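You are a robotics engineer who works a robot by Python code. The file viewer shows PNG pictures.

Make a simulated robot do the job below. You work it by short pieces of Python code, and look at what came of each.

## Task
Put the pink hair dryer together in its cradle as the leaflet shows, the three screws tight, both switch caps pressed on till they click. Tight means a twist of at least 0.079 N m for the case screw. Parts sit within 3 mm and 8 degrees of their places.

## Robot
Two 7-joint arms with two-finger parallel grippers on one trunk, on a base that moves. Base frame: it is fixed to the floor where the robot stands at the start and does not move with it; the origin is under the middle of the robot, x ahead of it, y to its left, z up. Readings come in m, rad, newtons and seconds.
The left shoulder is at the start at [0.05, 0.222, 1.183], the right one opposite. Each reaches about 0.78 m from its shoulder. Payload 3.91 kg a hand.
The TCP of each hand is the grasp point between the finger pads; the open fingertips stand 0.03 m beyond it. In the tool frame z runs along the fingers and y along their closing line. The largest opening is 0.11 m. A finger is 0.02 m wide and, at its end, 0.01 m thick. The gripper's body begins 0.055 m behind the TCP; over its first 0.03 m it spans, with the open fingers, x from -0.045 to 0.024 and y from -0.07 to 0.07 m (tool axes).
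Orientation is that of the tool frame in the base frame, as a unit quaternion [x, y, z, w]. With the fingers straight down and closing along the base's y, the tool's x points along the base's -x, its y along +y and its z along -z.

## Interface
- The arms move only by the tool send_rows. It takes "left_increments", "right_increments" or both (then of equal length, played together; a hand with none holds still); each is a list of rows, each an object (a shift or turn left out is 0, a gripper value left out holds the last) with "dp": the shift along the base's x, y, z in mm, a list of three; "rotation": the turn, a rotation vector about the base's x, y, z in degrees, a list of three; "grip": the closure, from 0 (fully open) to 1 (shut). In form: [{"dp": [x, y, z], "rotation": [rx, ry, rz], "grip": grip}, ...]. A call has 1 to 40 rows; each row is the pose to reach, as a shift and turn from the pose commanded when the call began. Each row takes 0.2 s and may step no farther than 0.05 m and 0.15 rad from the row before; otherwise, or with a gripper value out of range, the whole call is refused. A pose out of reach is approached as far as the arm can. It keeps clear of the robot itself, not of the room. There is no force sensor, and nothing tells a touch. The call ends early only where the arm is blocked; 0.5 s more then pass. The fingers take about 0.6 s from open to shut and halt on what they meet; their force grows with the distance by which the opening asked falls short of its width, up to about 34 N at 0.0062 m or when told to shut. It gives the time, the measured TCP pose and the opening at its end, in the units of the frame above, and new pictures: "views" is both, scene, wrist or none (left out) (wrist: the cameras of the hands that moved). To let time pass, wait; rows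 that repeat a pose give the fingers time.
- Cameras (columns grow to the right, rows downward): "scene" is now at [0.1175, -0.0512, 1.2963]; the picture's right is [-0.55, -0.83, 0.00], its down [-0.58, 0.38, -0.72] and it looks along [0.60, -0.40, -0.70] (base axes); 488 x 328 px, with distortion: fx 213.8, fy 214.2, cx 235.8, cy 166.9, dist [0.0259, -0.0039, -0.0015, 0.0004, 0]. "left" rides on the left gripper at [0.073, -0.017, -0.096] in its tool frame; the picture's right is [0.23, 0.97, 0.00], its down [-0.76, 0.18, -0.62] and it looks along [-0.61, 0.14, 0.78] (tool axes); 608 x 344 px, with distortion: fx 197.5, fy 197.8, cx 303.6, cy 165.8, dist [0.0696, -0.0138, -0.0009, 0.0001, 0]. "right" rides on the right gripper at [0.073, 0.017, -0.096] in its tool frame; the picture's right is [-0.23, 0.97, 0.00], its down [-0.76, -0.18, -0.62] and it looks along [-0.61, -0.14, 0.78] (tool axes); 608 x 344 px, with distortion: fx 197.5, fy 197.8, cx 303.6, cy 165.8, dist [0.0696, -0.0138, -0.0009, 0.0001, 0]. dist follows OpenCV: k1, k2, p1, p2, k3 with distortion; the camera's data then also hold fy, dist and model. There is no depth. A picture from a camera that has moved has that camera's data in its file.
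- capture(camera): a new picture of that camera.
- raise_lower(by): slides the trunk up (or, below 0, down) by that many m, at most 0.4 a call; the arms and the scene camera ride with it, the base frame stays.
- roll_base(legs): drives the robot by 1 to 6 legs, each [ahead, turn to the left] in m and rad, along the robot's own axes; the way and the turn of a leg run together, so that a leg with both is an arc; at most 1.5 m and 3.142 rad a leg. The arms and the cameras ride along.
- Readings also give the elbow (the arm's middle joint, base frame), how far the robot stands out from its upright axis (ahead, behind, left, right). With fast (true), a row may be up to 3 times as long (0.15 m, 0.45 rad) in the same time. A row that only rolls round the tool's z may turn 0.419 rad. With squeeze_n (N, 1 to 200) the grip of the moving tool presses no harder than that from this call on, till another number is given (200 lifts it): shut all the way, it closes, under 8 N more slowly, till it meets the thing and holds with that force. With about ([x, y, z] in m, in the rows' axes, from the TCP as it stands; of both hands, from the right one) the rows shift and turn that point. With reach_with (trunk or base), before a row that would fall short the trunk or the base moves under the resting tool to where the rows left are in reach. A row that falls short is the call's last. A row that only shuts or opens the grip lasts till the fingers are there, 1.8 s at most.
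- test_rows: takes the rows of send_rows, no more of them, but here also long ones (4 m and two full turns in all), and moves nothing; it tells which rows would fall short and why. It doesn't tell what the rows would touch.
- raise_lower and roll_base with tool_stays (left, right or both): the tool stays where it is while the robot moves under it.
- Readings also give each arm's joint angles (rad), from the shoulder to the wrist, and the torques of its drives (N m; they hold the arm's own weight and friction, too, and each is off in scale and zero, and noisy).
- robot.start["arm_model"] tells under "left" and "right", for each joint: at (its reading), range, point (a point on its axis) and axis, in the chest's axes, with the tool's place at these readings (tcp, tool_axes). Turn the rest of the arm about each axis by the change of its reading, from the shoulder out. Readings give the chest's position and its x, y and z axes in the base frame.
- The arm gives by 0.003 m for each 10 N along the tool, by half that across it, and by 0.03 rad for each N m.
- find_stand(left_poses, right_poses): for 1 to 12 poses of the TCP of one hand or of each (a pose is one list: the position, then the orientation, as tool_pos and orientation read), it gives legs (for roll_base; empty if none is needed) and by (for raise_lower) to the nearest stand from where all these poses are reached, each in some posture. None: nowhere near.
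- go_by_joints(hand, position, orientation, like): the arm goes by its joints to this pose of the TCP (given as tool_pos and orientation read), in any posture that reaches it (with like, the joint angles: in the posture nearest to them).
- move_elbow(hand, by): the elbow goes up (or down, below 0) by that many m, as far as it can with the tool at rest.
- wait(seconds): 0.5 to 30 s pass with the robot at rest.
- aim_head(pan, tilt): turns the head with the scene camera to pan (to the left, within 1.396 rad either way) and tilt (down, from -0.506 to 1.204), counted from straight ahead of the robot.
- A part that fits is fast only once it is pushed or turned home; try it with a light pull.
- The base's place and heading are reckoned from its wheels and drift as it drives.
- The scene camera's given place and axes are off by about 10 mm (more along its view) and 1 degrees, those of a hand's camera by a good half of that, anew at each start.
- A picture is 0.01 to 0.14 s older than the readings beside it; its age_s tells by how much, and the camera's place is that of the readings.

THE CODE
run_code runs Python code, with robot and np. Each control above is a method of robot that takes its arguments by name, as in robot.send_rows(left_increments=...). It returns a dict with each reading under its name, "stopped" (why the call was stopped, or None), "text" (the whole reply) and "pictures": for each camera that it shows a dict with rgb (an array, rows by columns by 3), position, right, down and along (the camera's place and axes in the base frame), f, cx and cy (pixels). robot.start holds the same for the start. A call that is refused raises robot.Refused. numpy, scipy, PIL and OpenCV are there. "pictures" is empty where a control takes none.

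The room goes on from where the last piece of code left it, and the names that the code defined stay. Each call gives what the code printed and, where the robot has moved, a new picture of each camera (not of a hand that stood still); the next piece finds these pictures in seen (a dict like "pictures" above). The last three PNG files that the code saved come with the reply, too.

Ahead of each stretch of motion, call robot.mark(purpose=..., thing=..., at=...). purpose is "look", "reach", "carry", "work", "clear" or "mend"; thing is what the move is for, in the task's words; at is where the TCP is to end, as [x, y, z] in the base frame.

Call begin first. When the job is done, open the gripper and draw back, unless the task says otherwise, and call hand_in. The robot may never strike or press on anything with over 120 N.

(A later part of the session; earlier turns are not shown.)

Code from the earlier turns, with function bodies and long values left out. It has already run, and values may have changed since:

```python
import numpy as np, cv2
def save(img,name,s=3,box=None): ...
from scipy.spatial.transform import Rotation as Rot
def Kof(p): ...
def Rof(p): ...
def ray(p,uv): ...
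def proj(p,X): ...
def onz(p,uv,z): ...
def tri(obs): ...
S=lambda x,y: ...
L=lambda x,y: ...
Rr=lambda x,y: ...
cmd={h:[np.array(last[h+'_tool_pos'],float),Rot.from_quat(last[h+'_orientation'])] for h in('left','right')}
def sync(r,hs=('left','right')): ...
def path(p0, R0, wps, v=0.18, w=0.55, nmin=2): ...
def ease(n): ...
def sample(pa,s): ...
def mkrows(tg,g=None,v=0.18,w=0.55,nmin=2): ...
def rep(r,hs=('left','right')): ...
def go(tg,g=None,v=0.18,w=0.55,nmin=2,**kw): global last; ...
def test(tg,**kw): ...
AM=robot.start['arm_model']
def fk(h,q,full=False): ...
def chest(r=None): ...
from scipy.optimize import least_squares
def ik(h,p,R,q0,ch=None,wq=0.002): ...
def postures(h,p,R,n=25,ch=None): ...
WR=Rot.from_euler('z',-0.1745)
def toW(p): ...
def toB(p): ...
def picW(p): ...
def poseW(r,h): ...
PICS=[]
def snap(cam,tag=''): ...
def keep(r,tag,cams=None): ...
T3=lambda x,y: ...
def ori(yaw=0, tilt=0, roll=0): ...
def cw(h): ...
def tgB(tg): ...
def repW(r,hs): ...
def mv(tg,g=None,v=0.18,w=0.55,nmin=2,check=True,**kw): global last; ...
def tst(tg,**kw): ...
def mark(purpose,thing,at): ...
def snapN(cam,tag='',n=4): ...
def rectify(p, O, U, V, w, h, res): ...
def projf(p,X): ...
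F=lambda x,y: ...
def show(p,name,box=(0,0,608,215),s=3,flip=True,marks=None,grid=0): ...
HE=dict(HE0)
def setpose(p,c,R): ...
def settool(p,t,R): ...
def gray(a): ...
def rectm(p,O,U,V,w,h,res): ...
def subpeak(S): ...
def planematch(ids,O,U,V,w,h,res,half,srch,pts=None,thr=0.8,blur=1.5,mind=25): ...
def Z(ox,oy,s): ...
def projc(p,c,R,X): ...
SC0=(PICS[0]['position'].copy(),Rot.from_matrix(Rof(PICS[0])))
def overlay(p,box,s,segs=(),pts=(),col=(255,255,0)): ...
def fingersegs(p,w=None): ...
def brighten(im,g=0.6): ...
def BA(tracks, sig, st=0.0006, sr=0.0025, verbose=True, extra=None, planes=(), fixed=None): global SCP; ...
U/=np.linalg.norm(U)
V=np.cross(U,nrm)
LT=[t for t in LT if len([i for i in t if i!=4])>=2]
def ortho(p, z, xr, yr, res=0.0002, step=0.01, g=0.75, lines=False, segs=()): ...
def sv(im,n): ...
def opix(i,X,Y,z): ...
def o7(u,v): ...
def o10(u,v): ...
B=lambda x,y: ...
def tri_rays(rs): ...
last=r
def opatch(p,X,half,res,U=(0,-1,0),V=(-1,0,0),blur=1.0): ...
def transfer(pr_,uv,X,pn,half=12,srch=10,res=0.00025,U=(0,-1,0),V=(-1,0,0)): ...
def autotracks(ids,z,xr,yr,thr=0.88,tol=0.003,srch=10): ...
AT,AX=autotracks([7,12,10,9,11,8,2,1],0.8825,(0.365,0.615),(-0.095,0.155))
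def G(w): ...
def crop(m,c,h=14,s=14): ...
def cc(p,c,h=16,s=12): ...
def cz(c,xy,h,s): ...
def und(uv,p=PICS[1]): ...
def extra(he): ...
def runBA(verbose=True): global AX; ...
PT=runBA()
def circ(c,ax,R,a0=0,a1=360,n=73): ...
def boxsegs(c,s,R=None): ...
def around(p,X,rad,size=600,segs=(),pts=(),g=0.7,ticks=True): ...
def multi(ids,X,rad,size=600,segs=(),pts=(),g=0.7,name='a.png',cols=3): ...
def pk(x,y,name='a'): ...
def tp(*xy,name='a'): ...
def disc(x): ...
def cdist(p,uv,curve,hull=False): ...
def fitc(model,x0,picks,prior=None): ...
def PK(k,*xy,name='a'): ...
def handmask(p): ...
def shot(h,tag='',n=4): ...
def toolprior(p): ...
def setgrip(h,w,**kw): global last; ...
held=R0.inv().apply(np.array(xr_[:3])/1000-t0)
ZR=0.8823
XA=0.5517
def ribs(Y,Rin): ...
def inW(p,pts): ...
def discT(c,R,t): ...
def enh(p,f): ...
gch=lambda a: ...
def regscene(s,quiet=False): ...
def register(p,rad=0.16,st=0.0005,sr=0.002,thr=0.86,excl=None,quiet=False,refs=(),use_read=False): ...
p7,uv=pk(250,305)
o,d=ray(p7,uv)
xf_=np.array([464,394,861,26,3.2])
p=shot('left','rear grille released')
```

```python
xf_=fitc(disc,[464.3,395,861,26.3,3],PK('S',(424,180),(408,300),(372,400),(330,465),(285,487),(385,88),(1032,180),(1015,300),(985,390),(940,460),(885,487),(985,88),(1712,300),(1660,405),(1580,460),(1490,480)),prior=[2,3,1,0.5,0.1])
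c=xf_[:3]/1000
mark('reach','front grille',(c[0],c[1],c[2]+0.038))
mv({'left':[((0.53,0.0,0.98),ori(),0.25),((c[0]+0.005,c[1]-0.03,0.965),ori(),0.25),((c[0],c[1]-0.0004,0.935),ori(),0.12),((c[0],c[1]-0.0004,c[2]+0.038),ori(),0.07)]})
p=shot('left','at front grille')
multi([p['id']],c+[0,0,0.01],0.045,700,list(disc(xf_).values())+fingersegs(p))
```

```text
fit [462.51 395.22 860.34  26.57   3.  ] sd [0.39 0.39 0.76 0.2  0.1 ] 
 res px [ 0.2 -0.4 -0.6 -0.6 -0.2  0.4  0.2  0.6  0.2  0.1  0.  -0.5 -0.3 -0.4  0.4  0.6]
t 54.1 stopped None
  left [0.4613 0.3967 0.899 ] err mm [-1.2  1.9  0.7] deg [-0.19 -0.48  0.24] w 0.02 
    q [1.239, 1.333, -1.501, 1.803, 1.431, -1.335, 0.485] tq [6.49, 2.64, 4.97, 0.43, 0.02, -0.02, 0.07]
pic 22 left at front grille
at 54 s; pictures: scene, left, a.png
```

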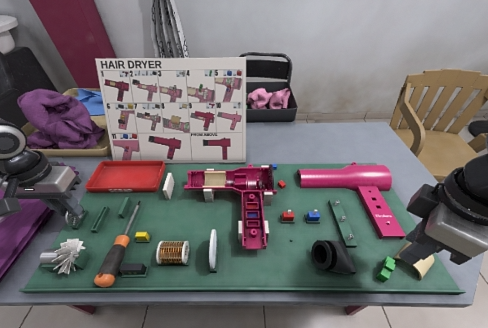

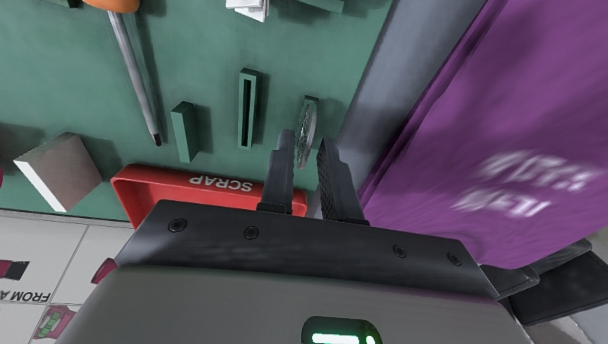

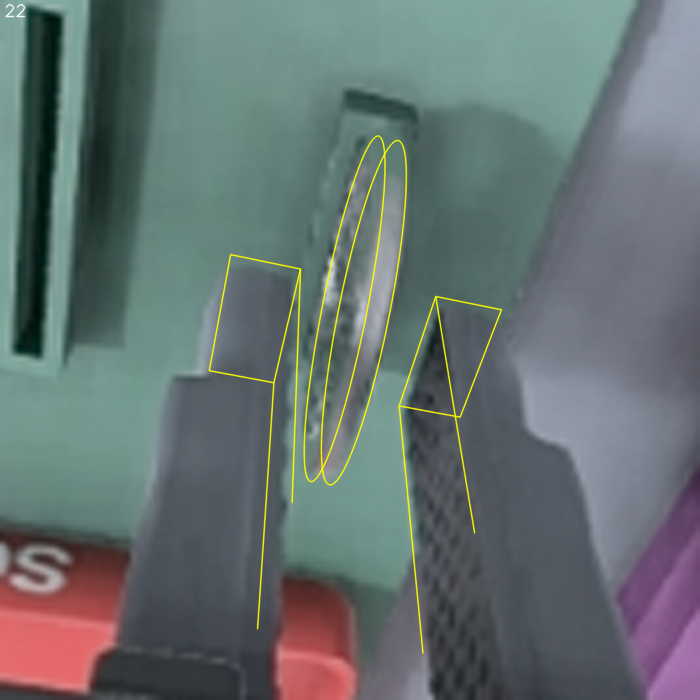

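```python
setgrip('left',None,squeeze_n=20)
t0,R0=p['T']; held=R0.inv().apply(c-t0); print(held); held[1]=0
mark('carry','front grille',(0.5524,0.1242,0.955))
mv({'left':[((c[0],c[1]-0.0004,0.93),ori(),0.09),((0.475,0.37,0.98),ori()),((0.548,0.15,0.98),ori(),0.25),((0.5524,0.1241,0.955),ori(),0.1)]})
p=shot('left','front grille hover'); register(p)
XF=0.5524
def ribs(Y,Rin,X=XA): return [[(X+s*Rin,Y-.001,ZR),(X+s*(Rin-.005),Y-.001,ZR),(X+s*(Rin-.005),Y+.001,ZR),(X+s*Rin,Y+.001,ZR)] for s in(-1,1)]
multi([p['id']],(XF,0.124,0.895),0.045,900,[inW(p,c_) for c_ in discT(held,0.0265,0.003)]+sum([ribs(y,0.027,XF) for y in(.1207,.1277)],[]))
print(inW(p,held))
```

```text
t 55.0 stopped None
  left [0.4613 0.3966 0.8989] err mm [-1.2  1.8  0.6] deg [-0.19 -0.48  0.24] w 0.003 
    q [1.239, 1.333, -1.501, 1.803, 1.431, -1.333, 0.485] tq [6.79, 2.67, 5.12, 0.34, 0.08, -0.11, 0.04]
[-0.0005 -0.0002  0.0381]
t 57.8 stopped None
  left [0.5522 0.1252 0.9542] err mm [-0.2  1.1 -0.8] deg [-0.05 -0.7   0.36] w 0.0031 
    q [1.442, 0.541, -1.506, 1.564, 1.452, -1.562, 1.023] tq [11.64, -0.63, 5.35, 0.11, -0.01, -0.01, -0.02]
pic 23 left front grille hover
reg 23 n 34 med 0.31 T-cmd mm [-0.58  0.19 -0.05] deg [-0.05 -0.42  0.28]
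[0.5526 0.1243 0.9168]
at 58 s; pictures: scene, left, a.png
```

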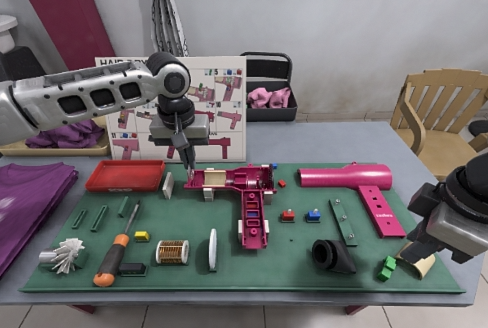

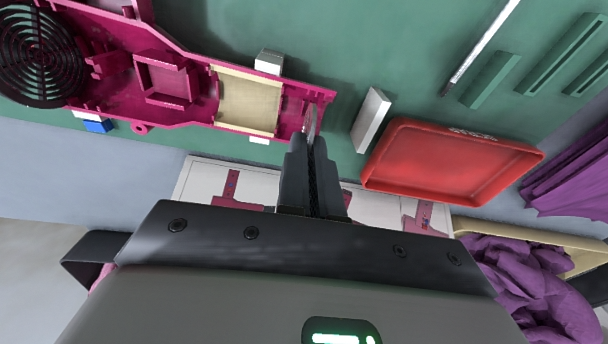

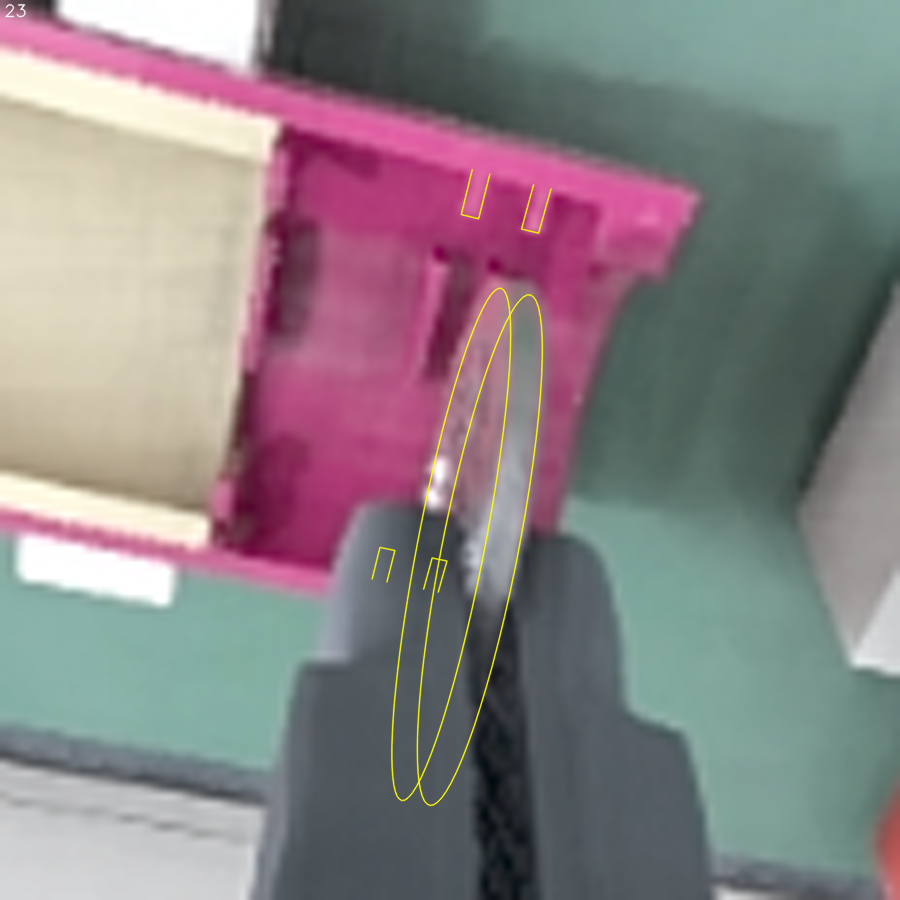

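```python
mark('carry','front grille',(0.5526,0.124,0.9215))
mv({'left':[((0.5526,0.124,0.942),ori(-0.3),0.05),((0.5526,0.124,0.9215),ori(-0.3),0.03)]})
p=shot('left','front grille in'); register(p,st=0.001,refs=[PICS[23]])
print(inW(p,held))
multi([p['id']],(XF,0.124,0.885),0.04,600,[inW(p,c_) for c_ in discT(held,0.0265,0.003)])
```

```text
t 59.5 stopped None
  left [0.5526 0.125  0.9204] err mm [-0.   1.  -1.1] deg [-0.18 -0.59 -0.03] w 0.0031 
    q [1.398, 0.534, -1.553, 1.541, 1.417, -1.491, 1.005] tq [11.77, -0.49, 5.16, 0.37, 0.04, -0.01, 0.02]
pic 24 left front grille in
reg 24 n 32 med 0.27 T-cmd mm [-0.36  0.43  0.31] deg [-0.11 -0.38  0.02]
[0.5529 0.1244 0.8837]
at 60 s; pictures: scene, left, a.png
```

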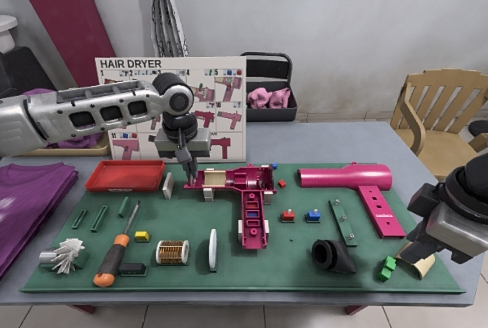

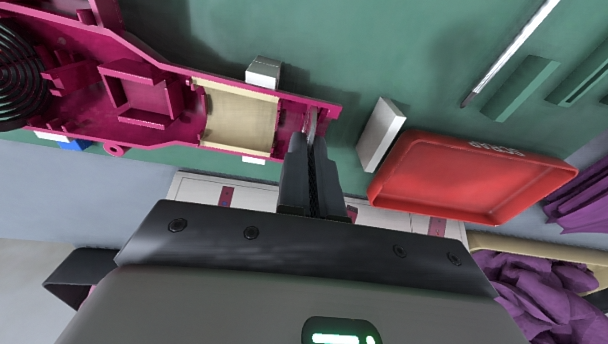

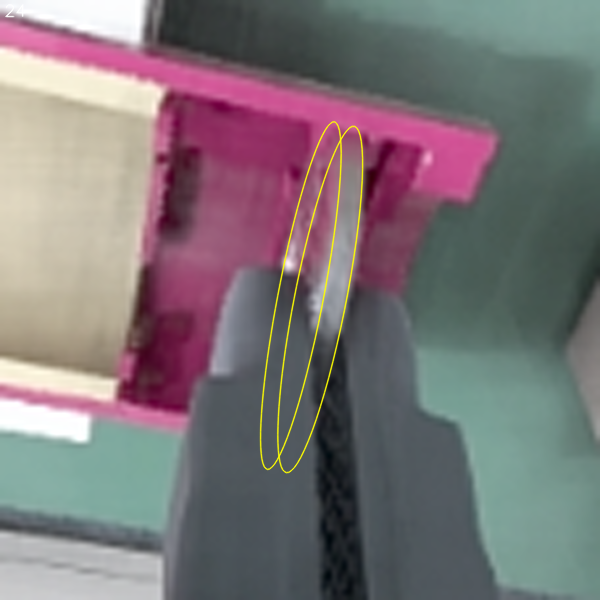

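```python
settool(PICS[18],*toolprior(PICS[18]))
multi([8,14,18,2],(0.365,-0.185,0.855),0.055,800,g=0.5,cols=2)
```

```text
at 60 s; pictures: a.png
```

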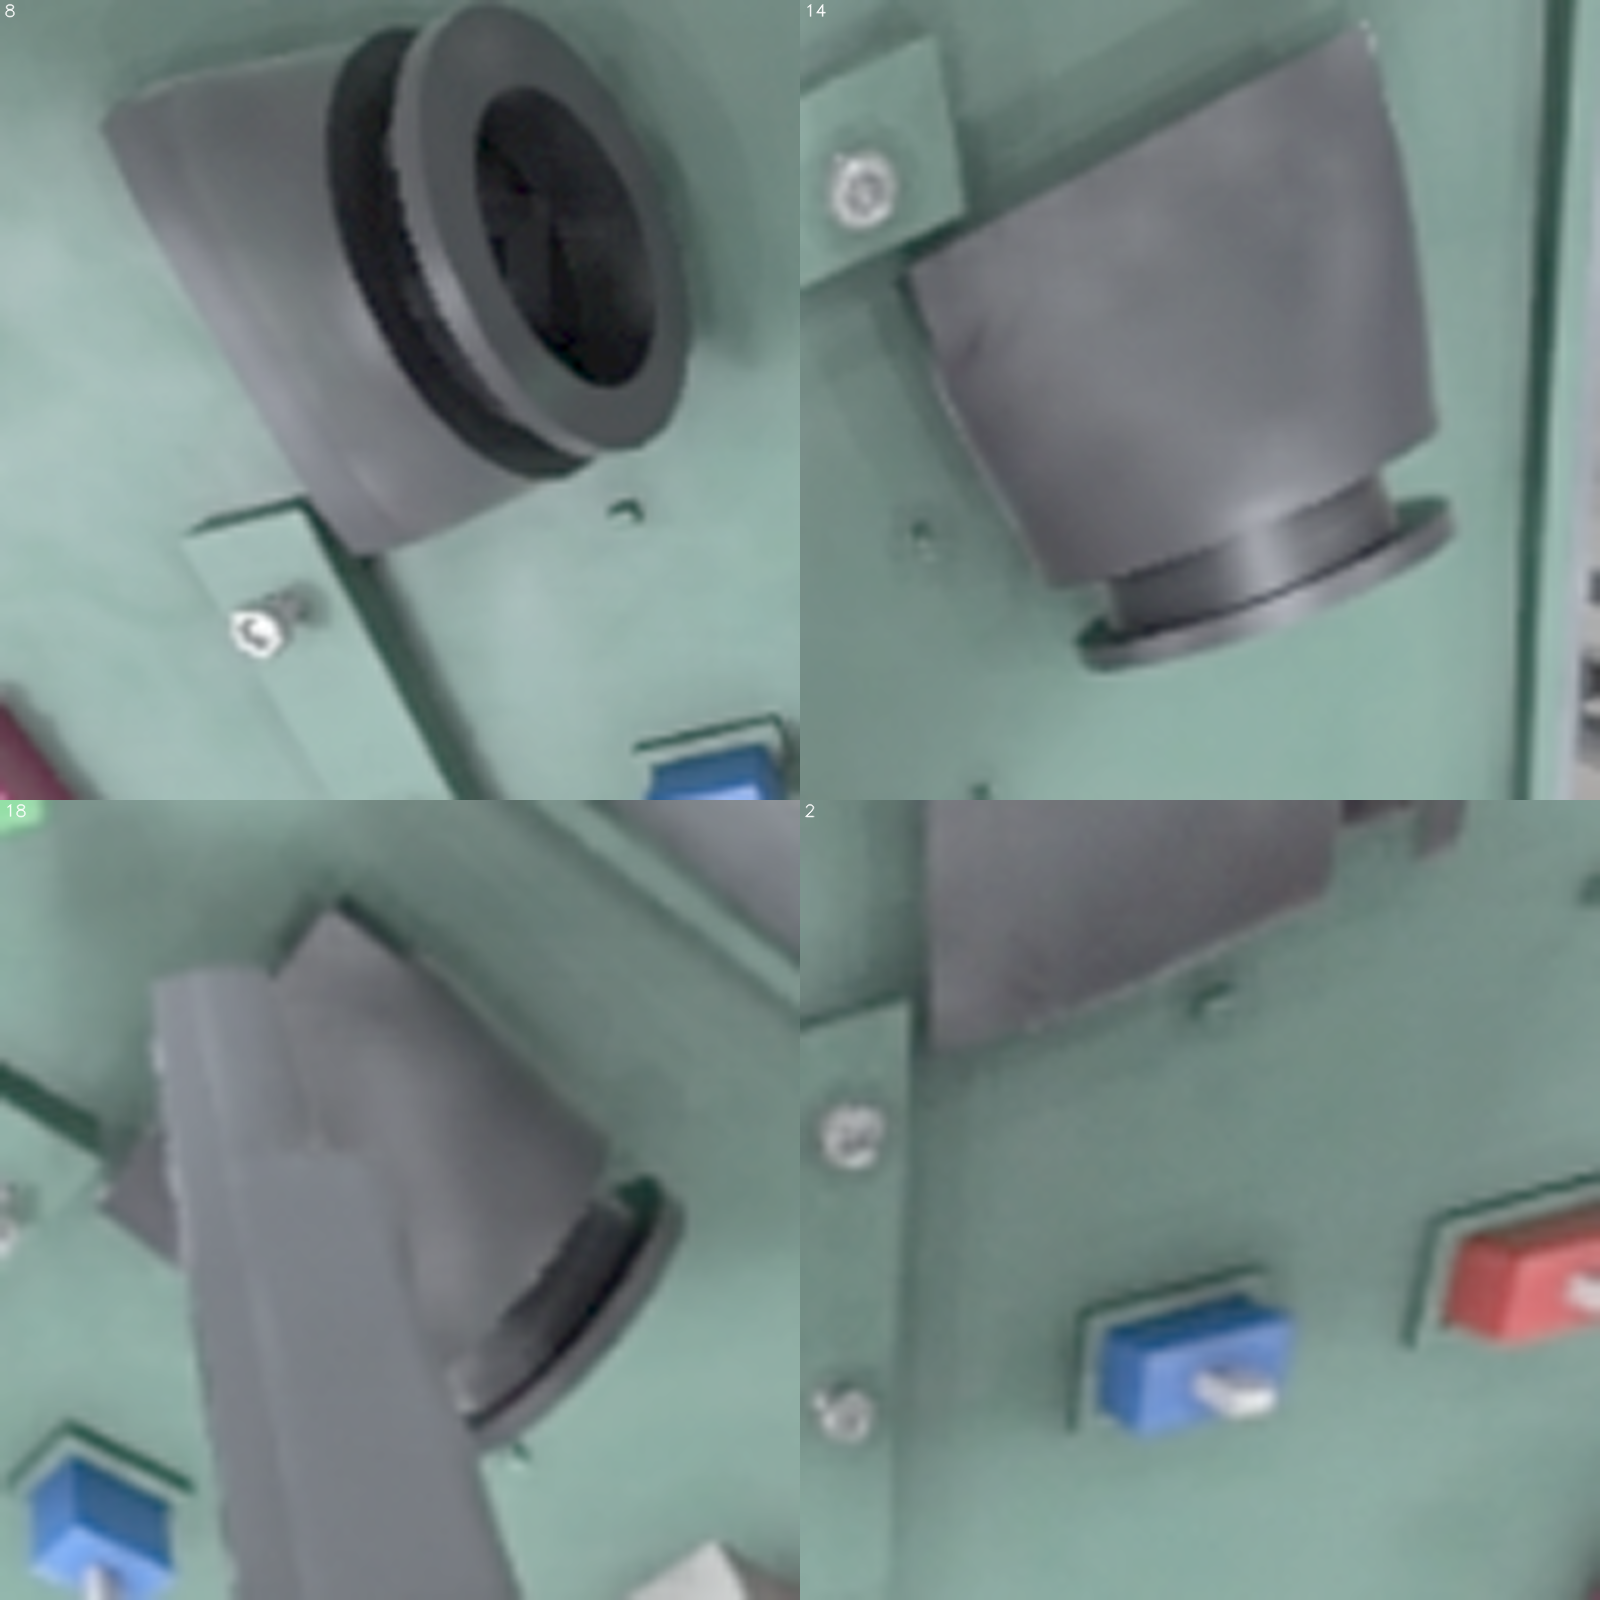

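```python
def nozL(d):
    # local: +y toward tip, origin flange rear face
    Rf,tf,Rn,sb,Rb,L,Wd,H,Rin=np.array(d)/1000; ay=[0,1,0]
    return {'f0':circ((0,0,0),ay,Rf),'f1':circ((0,tf,0),ay,Rf),'in':circ((0,0,0),ay,Rin),'n0':circ((0,tf,0),ay,Rn),'n1':circ((0,sb,0),ay,Rn),'b':circ((0,sb,0),ay,Rb),
            'tip':np.array([(-Wd,L,H),(Wd,L,H),(Wd,L,-H),(-Wd,L,-H),(-Wd,L,H)]),'tA':np.array((Wd,L,H)),'tB':np.array((-Wd,L,H))}
def nozR(x): return Rot.from_euler('z',180+x[3],degrees=True)*Rot.from_euler('x',-x[4],degrees=True)*Rot.from_euler('y',x[5],degrees=True)
def noz(x): return {k:np.array(x[:3])/1000+nozR(x).apply(v) for k,v in nozL(x[6:]).items()}
picks=PK('f0',(490,3),(560,35),(640,140),(690,290),(670,410),(620,450),(560,420),(470,310),(415,170),(425,60))+PK('f1',(390,140),(415,260),(480,380),(560,445))+PK('in',(520,86),(600,150),(655,280),(610,388),(520,305),(476,170))\
 +PK('b',(326,130),(350,265),(420,380),(520,470),(385,30),(1150,567),(1280,508),(1400,450))+PK('Sf0,f1',(1078,640),(1110,670),(1200,650),(1330,600),(1440,545),(1453,515),(685,1215),(650,1285),(560,1390),(500,1440))\
 +PK('f1',(1200,625),(1330,575),(1420,532))+PK('Sn0,n1',(1111,605),(1389,500))+PK('Sb,tip',(1436,400),(1400,150),(1030,540),(560,1095),(1300,905),(1150,975),(240,65),(450,520))\
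 +PK('tA',(104,125),(1362,30),(336,910))+PK('tB',(352,555),(910,268),(103,1210),(930,1053))
xn=fitc(noz,[365,-157,866,0,20,0,26,4,20,15,27,65,31,5,17],picks)
multi([8,14,18],(0.365,-0.185,0.855),0.055,600,[v for v in noz(xn).values() if v.ndim==2],g=0.5)
```

```text
fit [ 363.74 -154.71  866.13    4.49   23.94    1.53   26.04    3.89   19.57   14.72   27.39   69.09   31.55    6.26   17.29] sd [0.09 0.11 0.25 0.14 0.42 0.53 0.14 0.24 0.22 0.23 0.13 0.24 0.13 0.5  0.19] 
 res px [-0.3 -0.1  0.1  0.4 -0.5  0.5 -0.8 -0.7  0.5 -0.6  0.4  0.5  0.7  0.3  0.1 -0.5  0.5  1.2 -1.  -0.7  0.1 -0.2 -1.4  0.  -0.  -0.4  0.6  0.6  0.2
 -0.1 -0.2  0.2 -0.2 -0.3  0.6  1.1  1.3  0.9 -0.4 -0.4 -0.7  0.3 -0.2 -0.7 -2.2  0.9  0.9  0.4 -0.7 -1.7 -0.6 -0.4 -0.6 -0.1 -0.4  0.1 -0.  -0.1
 -0.3 -0.   0.4 -0.5  0.1  0.7  0.1]
at 60 s; pictures: a.png
```

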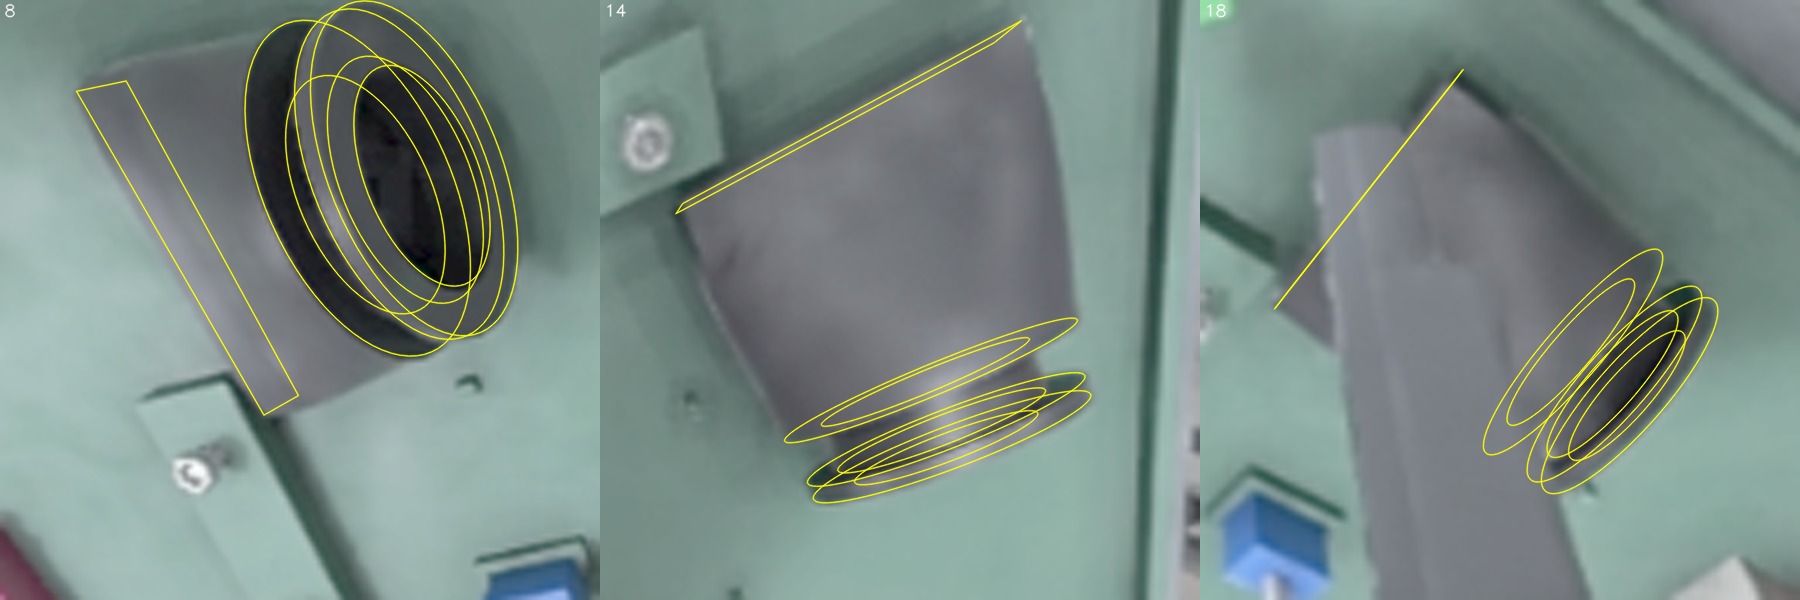

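```python
xn2=fitc(noz,[363.7,-154.7,866,4.5,22,0]+list(xn[6:]),picks,prior=[5,5,5,5,0.4,0.1]+[1]*9)
Rn=nozR(xn2); On=xn2[:3]/1000; gp=On+Rn.apply([0,0.041,0]); print('grasp pt',gp)
Rg=ori(-90+xn2[3]); tg_=gp+[0,0,0.0225]
# placing
Os=np.array([XF,0.1303,0.8828]); Rp=Rn.inv()*Rg; tpl=Os+Rn.inv().apply(tg_-On); print(tpl,Rp.as_matrix())
def chain(h,poses,q=None):
    q=np.array(last[h+'_joint angles']) if q is None else q; rg=np.array(AM[h]['range'])
    for t,R in poses:
        q,e=ik(h,toB(t),WR*R,q); print(np.round(t,3),np.round(q,2),'err %.4f'%e,'margin %.2f'%np.min(np.minimum(q-rg[:,0],rg[:,1]-q)))
    return q
seq=[(tg_+[0,-0.03,0.09],ori(-20)),(tg_+[0,0,0.07],Rg),(tg_,Rg),(tg_+[0,0,0.1],Rg),((0.45,-0.05,1.0),ori(0)),(tpl+[0,0,0.06],Rp),(tpl,Rp)]
chain('right',seq)
def testseq(h,seq):
    p0,R0=cmd[h]; rows=[{'dp':((toB(t)-p0)*1000).tolist(),'rotation':np.degrees(((WR*R)*R0.inv()).as_rotvec()).tolist()} for t,R in seq]
    print(robot.test_rows(**{h+'_increments':rows})['text'])
testseq('right',seq)
```

```text
fit [ 363.76 -154.78  865.81    4.37   23.17    0.05   26.16    4.     19.6    14.85   27.42   69.     31.5     5.69   17.37] sd [0.09 0.11 0.27 0.12 0.41 0.1  0.14 0.24 0.23 0.23 0.13 0.24 0.13 0.48 0.18] 
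 res px [-0.5 -0.   0.3  0.6 -0.5  0.4 -0.8 -0.5  0.7 -0.5  0.5  0.7  0.8  0.3  0.  -0.3  0.7  1.1 -0.8 -0.6  0.1 -0.1 -1.3 -0.  -0.1 -0.5  0.7  0.6  0.5
 -0.2 -0.1  0.3 -0.1 -0.3  0.6  1.2  1.4  0.9 -0.5 -0.4 -0.7  0.4 -0.3 -0.7 -2.   0.8  0.9  0.4 -0.8 -1.8 -0.7 -1.1 -0.3  0.2 -0.6 -0.   0.2  0.3
 -0.6 -0.1  0.4 -0.4 -0.1  0.7  0. ]
grasp pt [ 0.3666 -0.1924  0.8497]
[0.5524 0.1624 0.9035] [[ 0.0003 -1.      0.0007]
 [-0.9193 -0.      0.3935]
 [-0.3935 -0.0008 -0.9193]]
[ 0.367 -0.222  0.962] [ 1.47  1.17 -1.6   2.4   1.46 -1.52  1.59] err 0.0000 margin 0.11
[ 0.367 -0.192  0.942] [ 1.38  1.05 -1.58  2.39  1.38 -1.52  2.84] err 0.0000 margin 0.13
[ 0.367 -0.192  0.872] [ 1.23  1.01 -1.69  2.3   1.15 -1.39  2.83] err 0.0000 margin 0.17
[ 0.367 -0.192  0.972] [ 1.45  1.05 -1.52  2.4   1.48 -1.57  2.85] err 0.0000 margin 0.11
[ 0.45 -0.05  1.  ] [ 1.53  0.45 -1.5   1.91  1.56 -1.63  1.45] err 0.0000 margin 0.38
[0.552 0.162 0.963] [ 1.4  -0.13 -1.45  1.    1.53 -1.23 -0.48] err 0.0001 margin 0.27
[0.552 0.162 0.903] [ 1.3  -0.15 -1.5   0.93  1.49 -1.14 -0.54] err 0.0000 margin 0.25
right hand would fall short: row 6, 7 (row 6: the arm would meet the other arm; short by 0.095 m and 0.646 rad; the last pose is in reach with the trunk moved by -0.3 m; with reach_with the robot looks for a place from which the rows are in reach)
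at 60 s; pictures: scene
```

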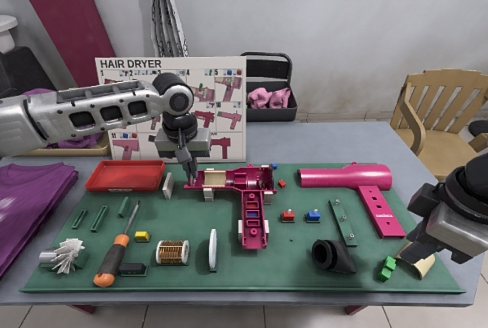

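```python
mark('clear','front grille',(0.5526,0.124,0.96))
setgrip('left',0.016)
mv({'left':[((0.5526,0.124,0.955),ori(),0.1)]})
p=shot('left','front grille released'); register(p,refs=[PICS[23]],excl=lambda x:x[1]>0.105)
multi([p['id']],(XF,0.124,0.885),0.04,600,list(disc([552.4,124.2,882.8,26.5,3]).values()),name='b.png')
mark('reach','nozzle',tg_+[0,0,0.06])
mv({'left':[((0.53,0.17,0.985),ori(-15)),((0.375,0.36,0.965),ori(-90))],'right':[(tg_+[0,-0.01,0.085],ori(-60)),(tg_+[0,0,0.06],Rg)]},g={'left':G(0.05),'right':G(0.082)},w=0.7)
pm=shot('left','over motor'); p=shot('right','over nozzle')
multi([p['id']],gp,0.06,700,[v for v in noz(xn2).values() if v.ndim==2],g=0.5)
```

```text
t 60.1 stopped None
  left [0.5526 0.125  0.9203] err mm [-0.   1.  -1.2] deg [-0.18 -0.59 -0.03] w 0.0161 
    q [1.398, 0.534, -1.553, 1.541, 1.417, -1.491, 1.005] tq [12.03, -0.21, 5.4, 0.41, 0.09, -0.16, 0.04]
t 61.4 stopped None
  left [0.5512 0.1242 0.9555] err mm [-1.4  0.2  0.5] deg [-0.08 -0.35  0.13] w 0.0161 
    q [1.447, 0.539, -1.515, 1.56, 1.463, -1.559, 1.018] tq [12.4, 0.36, 5.49, 0.46, 0.01, -0.11, -0.03]
pic 25 left front grille released
reg 25 n 32 med 0.16 T-cmd mm [-0.81  0.14  0.51] deg [-0.14 -0.21  0.13]
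t 65.6 stopped None
  left [0.3749 0.3591 0.9649] err mm [-0.1 -0.9 -0.1] deg [-0.5   0.12 -0.07] w 0.0499 
    q [1.367, 1.581, -1.478, 2.232, 1.511, -1.477, -0.922] tq [3.91, 1.51, 4.62, 0.24, 0.1, -0.21, 0.07]
  right [ 0.3675 -0.1914  0.9314] err mm [ 0.9  1.  -0.8] deg [0.23 0.11 0.04] w 0.0817 
    q [1.415, 1.035, -1.665, 2.374, 1.353, -1.468, 2.85] tq [8.5, 0.89, 4.62, 1.19, -0.02, 0.06, -0.04]
pic 26 left over motor
pic 27 right over nozzle
at 66 s; pictures: scene, right, left, b.png, a.png
```

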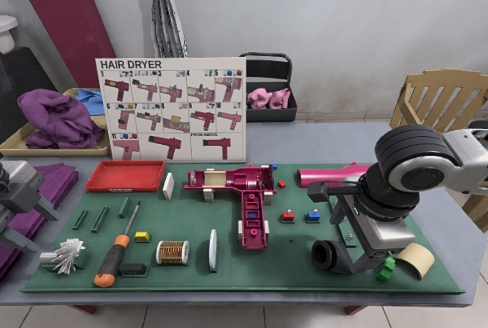

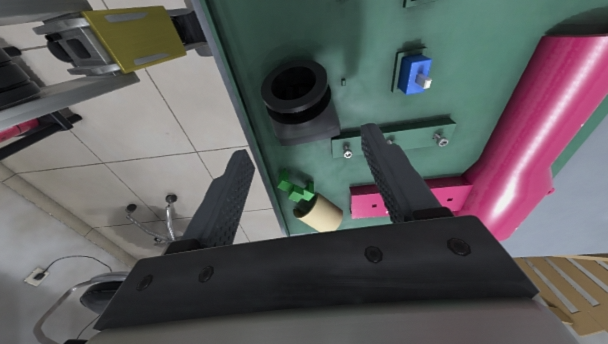

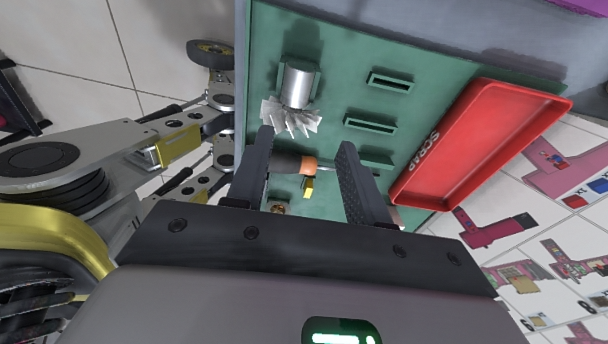

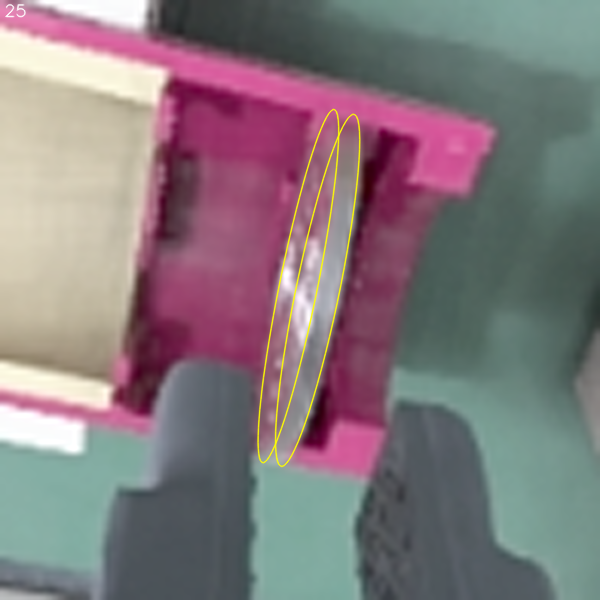

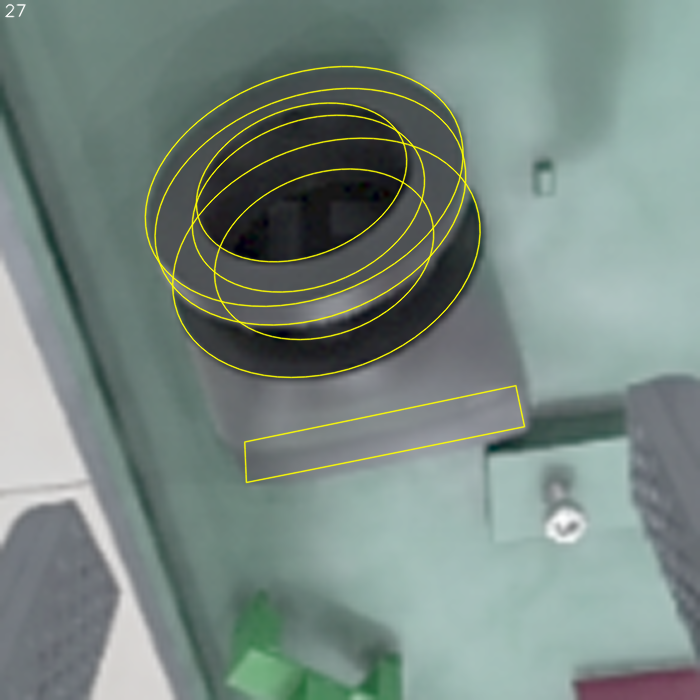

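```python
mark('reach','nozzle',tg_)
mv({'right':[(tg_+[0,-0.0005,0],Rg,0.07)]},g={'right':G(0.074)})
p0=shot('right','at nozzle')
setgrip('right',None,squeeze_n=25)
p=shot('right','nozzle gripped')
multi([p0['id'],p['id']],On+[0,-0.01,0],0.045,800,[v for v in noz(xn2).values() if v.ndim==2],g=0.5)
```

```text
t 67.4 stopped None
  right [ 0.366  -0.1929  0.8714] err mm [-0.6 -0.  -0.8] deg [0.21 0.27 0.12] w 0.0745 
    q [1.271, 1.004, -1.744, 2.295, 1.166, -1.367, 2.841] tq [8.24, 1.0, 4.65, 1.0, -0.1, 0.11, 0.01]
pic 28 right at nozzle
t 68.6 stopped None
  right [ 0.3662 -0.193   0.8711] err mm [-0.5 -0.1 -1.1] deg [0.05 0.25 0.12] w 0.0632 
    q [1.271, 1.004, -1.744, 2.293, 1.164, -1.365, 2.841] tq [8.89, 1.09, 4.69, 1.72, -0.03, 0.04, 0.03]
pic 29 right nozzle gripped
at 69 s; pictures: scene, right, a.png
```

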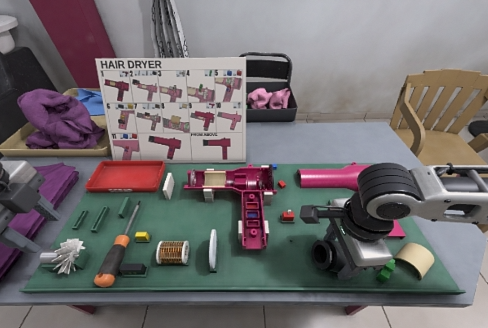

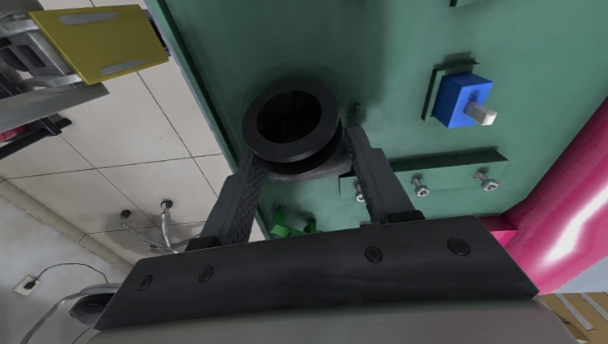

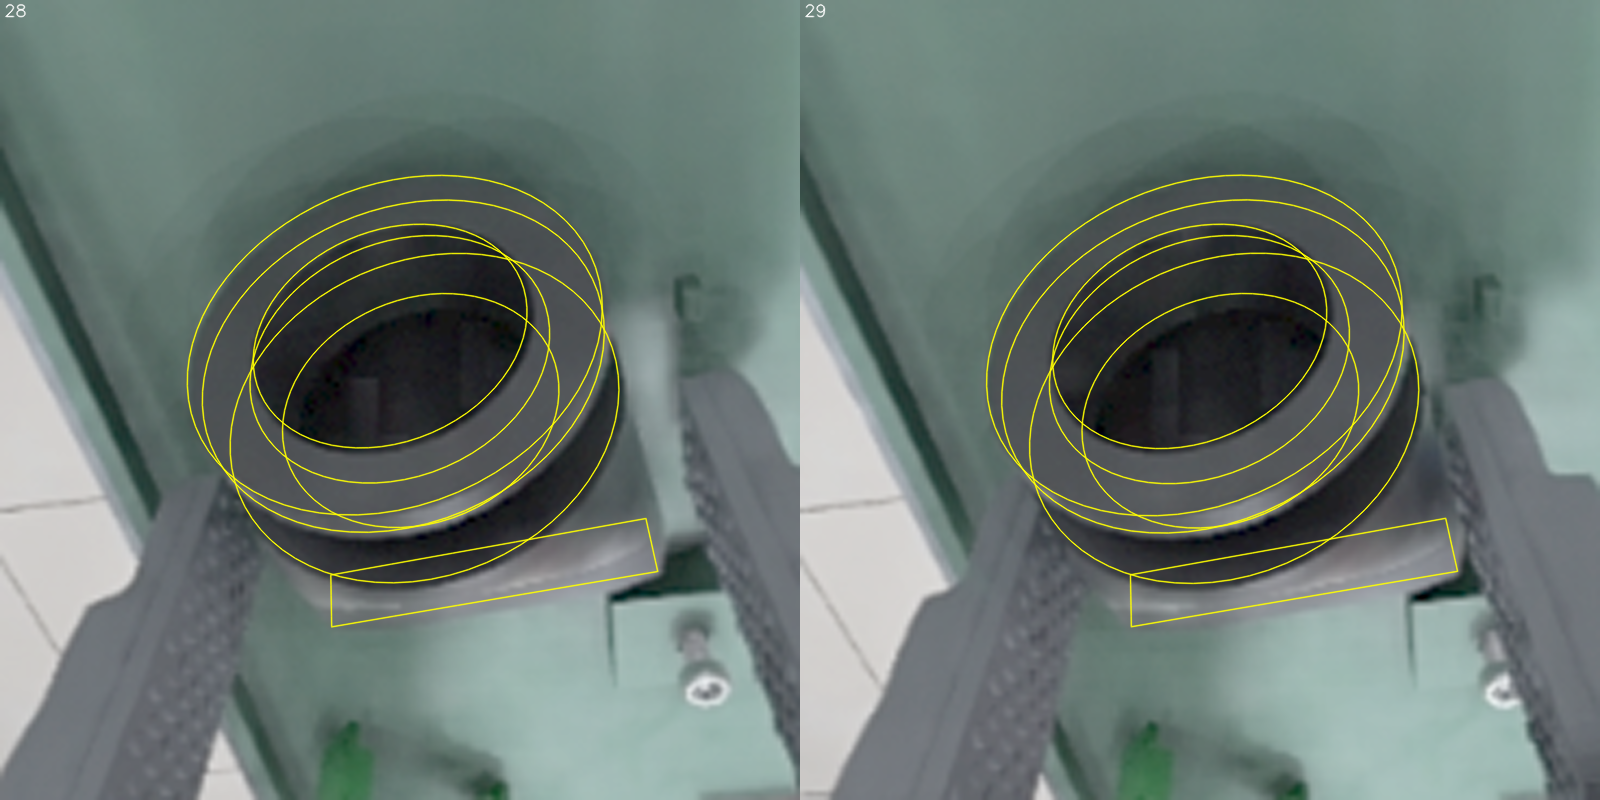

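```python
from scipy.ndimage import map_coordinates,gaussian_filter1d
def edges(p,curve,key,rng_=2.5,minc=6,step=1,usemask=True):
    c=projf(p,np.array(curve)); out=[]; a=p['rgb'].astype(np.float32); a=np.sqrt(a/255)*255; s=np.arange(-rng_-1,rng_+1.01,0.125)
    if 'mask' not in p: p['mask']=handmask(p)
    for k in range(1,len(c)-1,step):
        if not(3<c[k,0]<a.shape[1]-3 and 3<c[k,1]<a.shape[0]-3): continue
        if usemask and not p['mask'][int(c[k,1]),int(c[k,0])]: continue
        t=c[k+1]-c[k-1]; t/=np.linalg.norm(t)+1e-9; n=np.array([-t[1],t[0]]); pr=0
        for o in(-.7,0,.7):
            q=c[k]+o*t+s[:,None]*n; pr=pr+np.stack([map_coordinates(a[...,j],[q[:,1],q[:,0]],order=1) for j in range(3)],1)/3
        g=np.linalg.norm(gaussian_filter1d(pr,4,axis=0,order=1)*8,axis=1); g[:8]=0;g[-8:]=0; j=np.argmax(g)
        if g[j]>minc and 8<j<len(s)-9: out.append((key,(p,tuple(c[k]+s[j]*n))))
    return out
def quiet_fit(*a,**k):
    import io,contextlib
    with contextlib.redirect_stdout(io.StringIO()) as f: x=fitc(*a,**k)
    t=f.getvalue(); r=np.array(t.split('res px')[1].replace('[',' ').replace(']',' ').split(),float); print(t.split('\n res')[0],'n',len(r),'med',np.median(np.abs(r))); return x
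dn=list(xn2[6:])
def nozp(x): return noz(list(x)+dn)
def nozedges(p,m,parts):
    out=[]
    for k,a0,a1 in parts: out+=edges(p,m[k][int(a0/5):int(a1/5)+1],k,step=2)
    return out
m=noz(xn2); print(m['f0'][[0,18,36,54]])
parts=[('in',0,360),('f0',190,350),('b',15,165),('f1',30,150)]
pp=sum([nozedges(PICS[i],m,parts) for i in(27,28,29)],[])
x6=quiet_fit(nozp,xn2[:6],pp,prior=[1,1,1,1,1,0.2])
xall=quiet_fit(noz,list(x6)+dn,pp+picks,prior=[5,5,5,5,2,0.1]+[0.5]*9)
```

```text
[[ 0.3377 -0.1568  0.8658]
 [ 0.3645 -0.165   0.8899]
 [ 0.3898 -0.1528  0.8658]
 [ 0.363  -0.1445  0.8418]]
fit [ 364.25 -154.52  867.45    4.23   23.15    0.08] sd [0.03 0.04 0.08 0.14 0.11 0.2 ]  n 209 med 0.2
fit [ 364.08 -154.91  866.3     4.15   22.77    0.12   26.27    4.46   19.6    15.     27.75   69.03   31.46    4.89   17.72] sd [0.03 0.05 0.12 0.08 0.13 0.1  0.06 0.1  0.24 0.14 0.07 0.19 0.12 0.33 0.04]  n 274 med 0.2
at 69 s; pictures: none, as the robot has not moved
```

```python
xn3=xall.copy(); Rn=nozR(xn3); On=xn3[:3]/1000
t0,R0=PICS[29]['T']; Hp=R0.inv().apply(On-t0); HR=R0.inv()*Rn   # part in tool
def toolfor(Op,Rp_,Hp,HR):
    R=Rp_*HR.inv(); return np.array(Op)-R.apply(Hp),R
Os=np.array([XF,0.1302,0.8828]); tpl,Rp=toolfor(Os,Rot.identity(),Hp,HR); print(tpl)
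mark('carry','nozzle',tpl+[0,0,0.03])
mv({'right':[(tg_+[0,0,0.03],Rg,0.1),(tg_+[0.01,0.01,0.11],Rg),((0.44,-0.07,1.01),ori(0)),(tpl+[-0.01,-0.01,0.085],Rp),(tpl+[0,0,0.06],Rp),(tpl+[0,0,0.03],Rp,0.07)]},w=0.68,v=0.25)
p=shot('right','nozzle hover'); register(p)
def held_pose(p,Hp,HR): return p['T'][0]+p['T'][1].apply(Hp),p['T'][1]*HR
def nozW(O_,R_): return {k:O_+R_.apply(v) for k,v in nozL(xn3[6:]).items()}
O_,R_=held_pose(p,Hp,HR); print(O_,np.degrees(R_.as_rotvec()))
lip=[[(XF+s*0.0303,0.1447,ZR),(XF+s*0.0205,0.1447,ZR),(XF+s*0.0205,0.1348,ZR),(XF+s*0.027,0.1348,ZR)] for s in(-1,1)]
multi([p['id']],(XF,0.135,0.9),0.055,1000,[v for k,v in nozW(O_,R_).items() if k in('f0','in','b','tip')]+lip,g=0.6)
```

```text
[0.5527 0.1628 0.9025]
t 75.3 stopped None
  right [0.5519 0.1641 0.9339] err mm [-0.8  1.3  1.4] deg [-0.15 -0.4   0.03] w 0.0627 
    q [1.372, -0.145, -1.508, 0.967, 1.531, -1.178, -0.501] tq [15.26, -1.24, 5.17, 1.07, 0.08, 0.33, 0.09]
pic 30 right nozzle hover
reg 30 n 9 med 0.52 T-cmd mm [0.26 1.26 0.45] deg [-0.1  -0.3   0.12]
[0.5528 0.1314 0.9133] [-0.1044 -0.3027  0.1225]
at 75 s; pictures: scene, right, a.png
```

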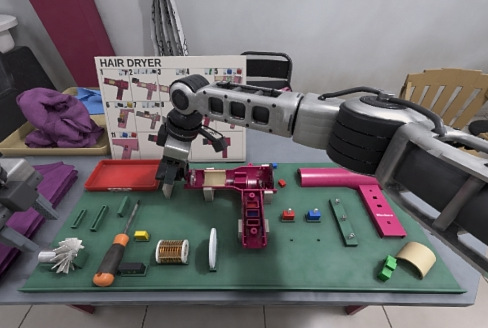

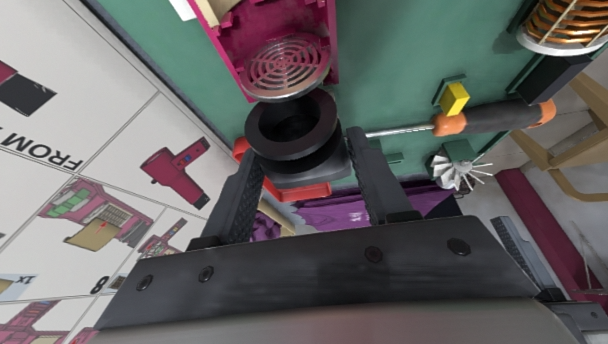

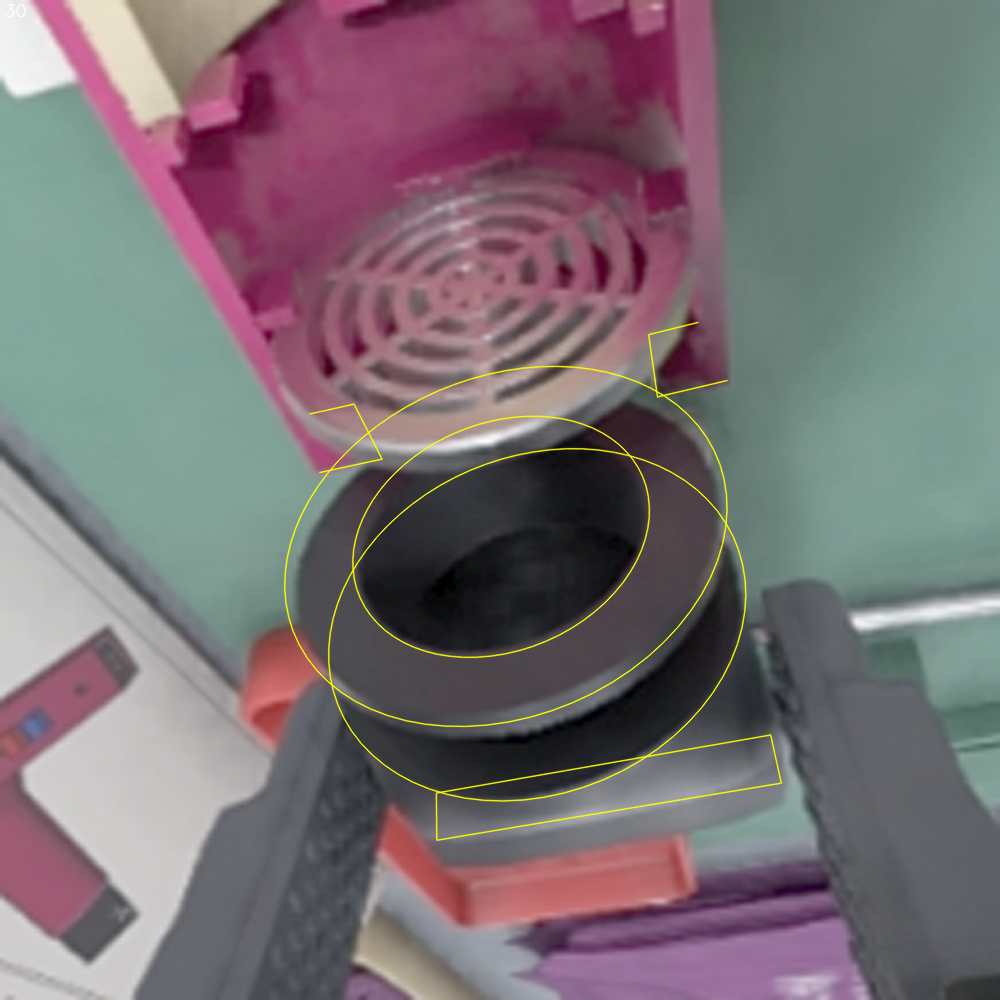

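```python
def posemodel(local,O0,R0_):
    def m(x): 
        R=Rot.from_rotvec(np.radians(x[3:6]))*R0_; return {k:O0+np.array(x[:3])/1000+R.apply(v) for k,v in local.items()}
    return m
NL=nozL(xn3[6:]); pm_=posemodel(NL,O_,R_)
mp=PK('in',(362,560),(400,625),(470,652),(560,632),(640,550),(648,500))+PK('Sf0,f1',(297,600),(320,520),(725,510),(690,430),(470,738),(580,715))+PK('b',(500,802),(620,770),(738,630),(380,765))+PK('tip',(600,848),(700,826))
x=fitc(pm_,[0,0,-3,5,0,0],mp,prior=[3,8,8,15,2,2])
m=pm_(x); pp=nozedges(p,m,[('in',330,360),('in',0,200),('f0',180,215),('f0',325,360),('b',15,165),('f1',30,150)])
x=quiet_fit(pm_,x,pp+mp[-2:]*3,prior=[3,8,8,15,2,2])
multi([p['id']],(XF,0.135,0.9),0.055,800,[v for k,v in pm_(x).items() if k in('f0','f1','in','b','tip')],g=0.6)
```

```text
fit [ 0.09  2.8  -1.44  5.89 -2.41  0.29] sd [0.09 0.27 0.19 0.2  1.15 0.5 ] 
 res px [ 0.2 -1.9  0.2  0.7 -0.3  0.   0.4  0.   0.  -0.5  0.1  0.1  0.5 -0.1 -1.1  0.4 -0.3  0.1]
fit [ 0.61  3.33 -1.93  6.13 -2.75  0.05] sd [0.05 0.15 0.1  0.13 0.7  0.24]  n 55 med 0.2
at 75 s; pictures: a.png
```

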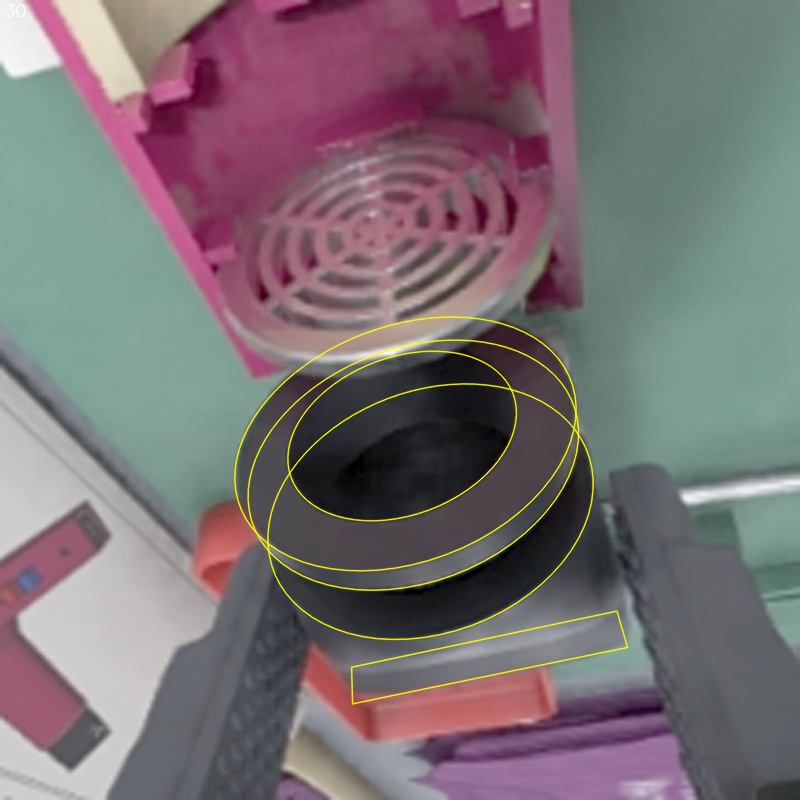

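```python
xh=x.copy()
pl2=shot('left','nozzle from left'); s=snapN('scene','nozzle hover',6)
p2=snapN('right','again'); print('diff',np.abs(p2['rgb'].astype(float)-p['rgb']).mean()); settool(p2,*p['T'])
# scene camera pose from known points
def scenepose(s):
    Xs=[];uv=[]
    dR=SCP[1]*SC0[1].inv(); setpose(s,s['position']+SCP[0]-SC0[0],dR*Rot.from_matrix(Rof(s)))
    for t in LT:
        if 4 in t and len(t)>2:
            x=tri([(PICS[i],tuple(v)) for i,v in t.items() if i!=4])[0]; u,mx=transfer(PICS[4],t[4],x,s,half=14,srch=8,res=0.001,U=U,V=V)
            if mx>0.9: Xs.append(x);uv.append(u)
    for k in('boss1','boss2','scr1','scr2','scr3','redstem','bluestem','postR_NL','postF_NL','rearF','junc','lug'):
        x=PT[k]; u,mx=transfer(PICS[4],projf(PICS[4],x)[0],x,s,half=12,srch=8,res=0.001)
        if mx>0.85: Xs.append(x);uv.append(u)
    Xs=np.array(Xs);uv=np.array(uv); c0=s['position'].copy(); R0=Rot.from_matrix(Rof(s))
    f=lambda x:np.concatenate([(projc(s,c0+x[:3]*1e-3,(Rot.from_rotvec(x[3:]*1e-2)*R0).as_matrix(),Xs)-uv).ravel()/0.2,x/np.array([3,3,3,.6,.6,.6])])
    x=least_squares(f,np.zeros(6),loss='cauchy').x; setpose(s,c0+x[:3]*1e-3,Rot.from_rotvec(x[3:]*1e-2)*R0); print('scene',len(Xs),x,np.median(np.linalg.norm(projf(s,Xs)-uv,axis=1)))
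    return s['position'].copy(),Rot.from_matrix(Rof(s))
SCN=scenepose(s)
multi([pl2['id'],s['id']],(XF,0.15,0.905),0.07,800,[v for k,v in pm_(xh).items() if k in('f0','f1','b','tip')],g=0.6)
```

```text
pic 31 left nozzle from left
pic 32 scene nozzle hover
pic 33 right again
diff 5.79187544624643
scene 29 [ 0.4584  0.3155 -1.9679 -0.0231  0.0117 -0.1058] 0.13074136825089513
at 75 s; pictures: a.png
```

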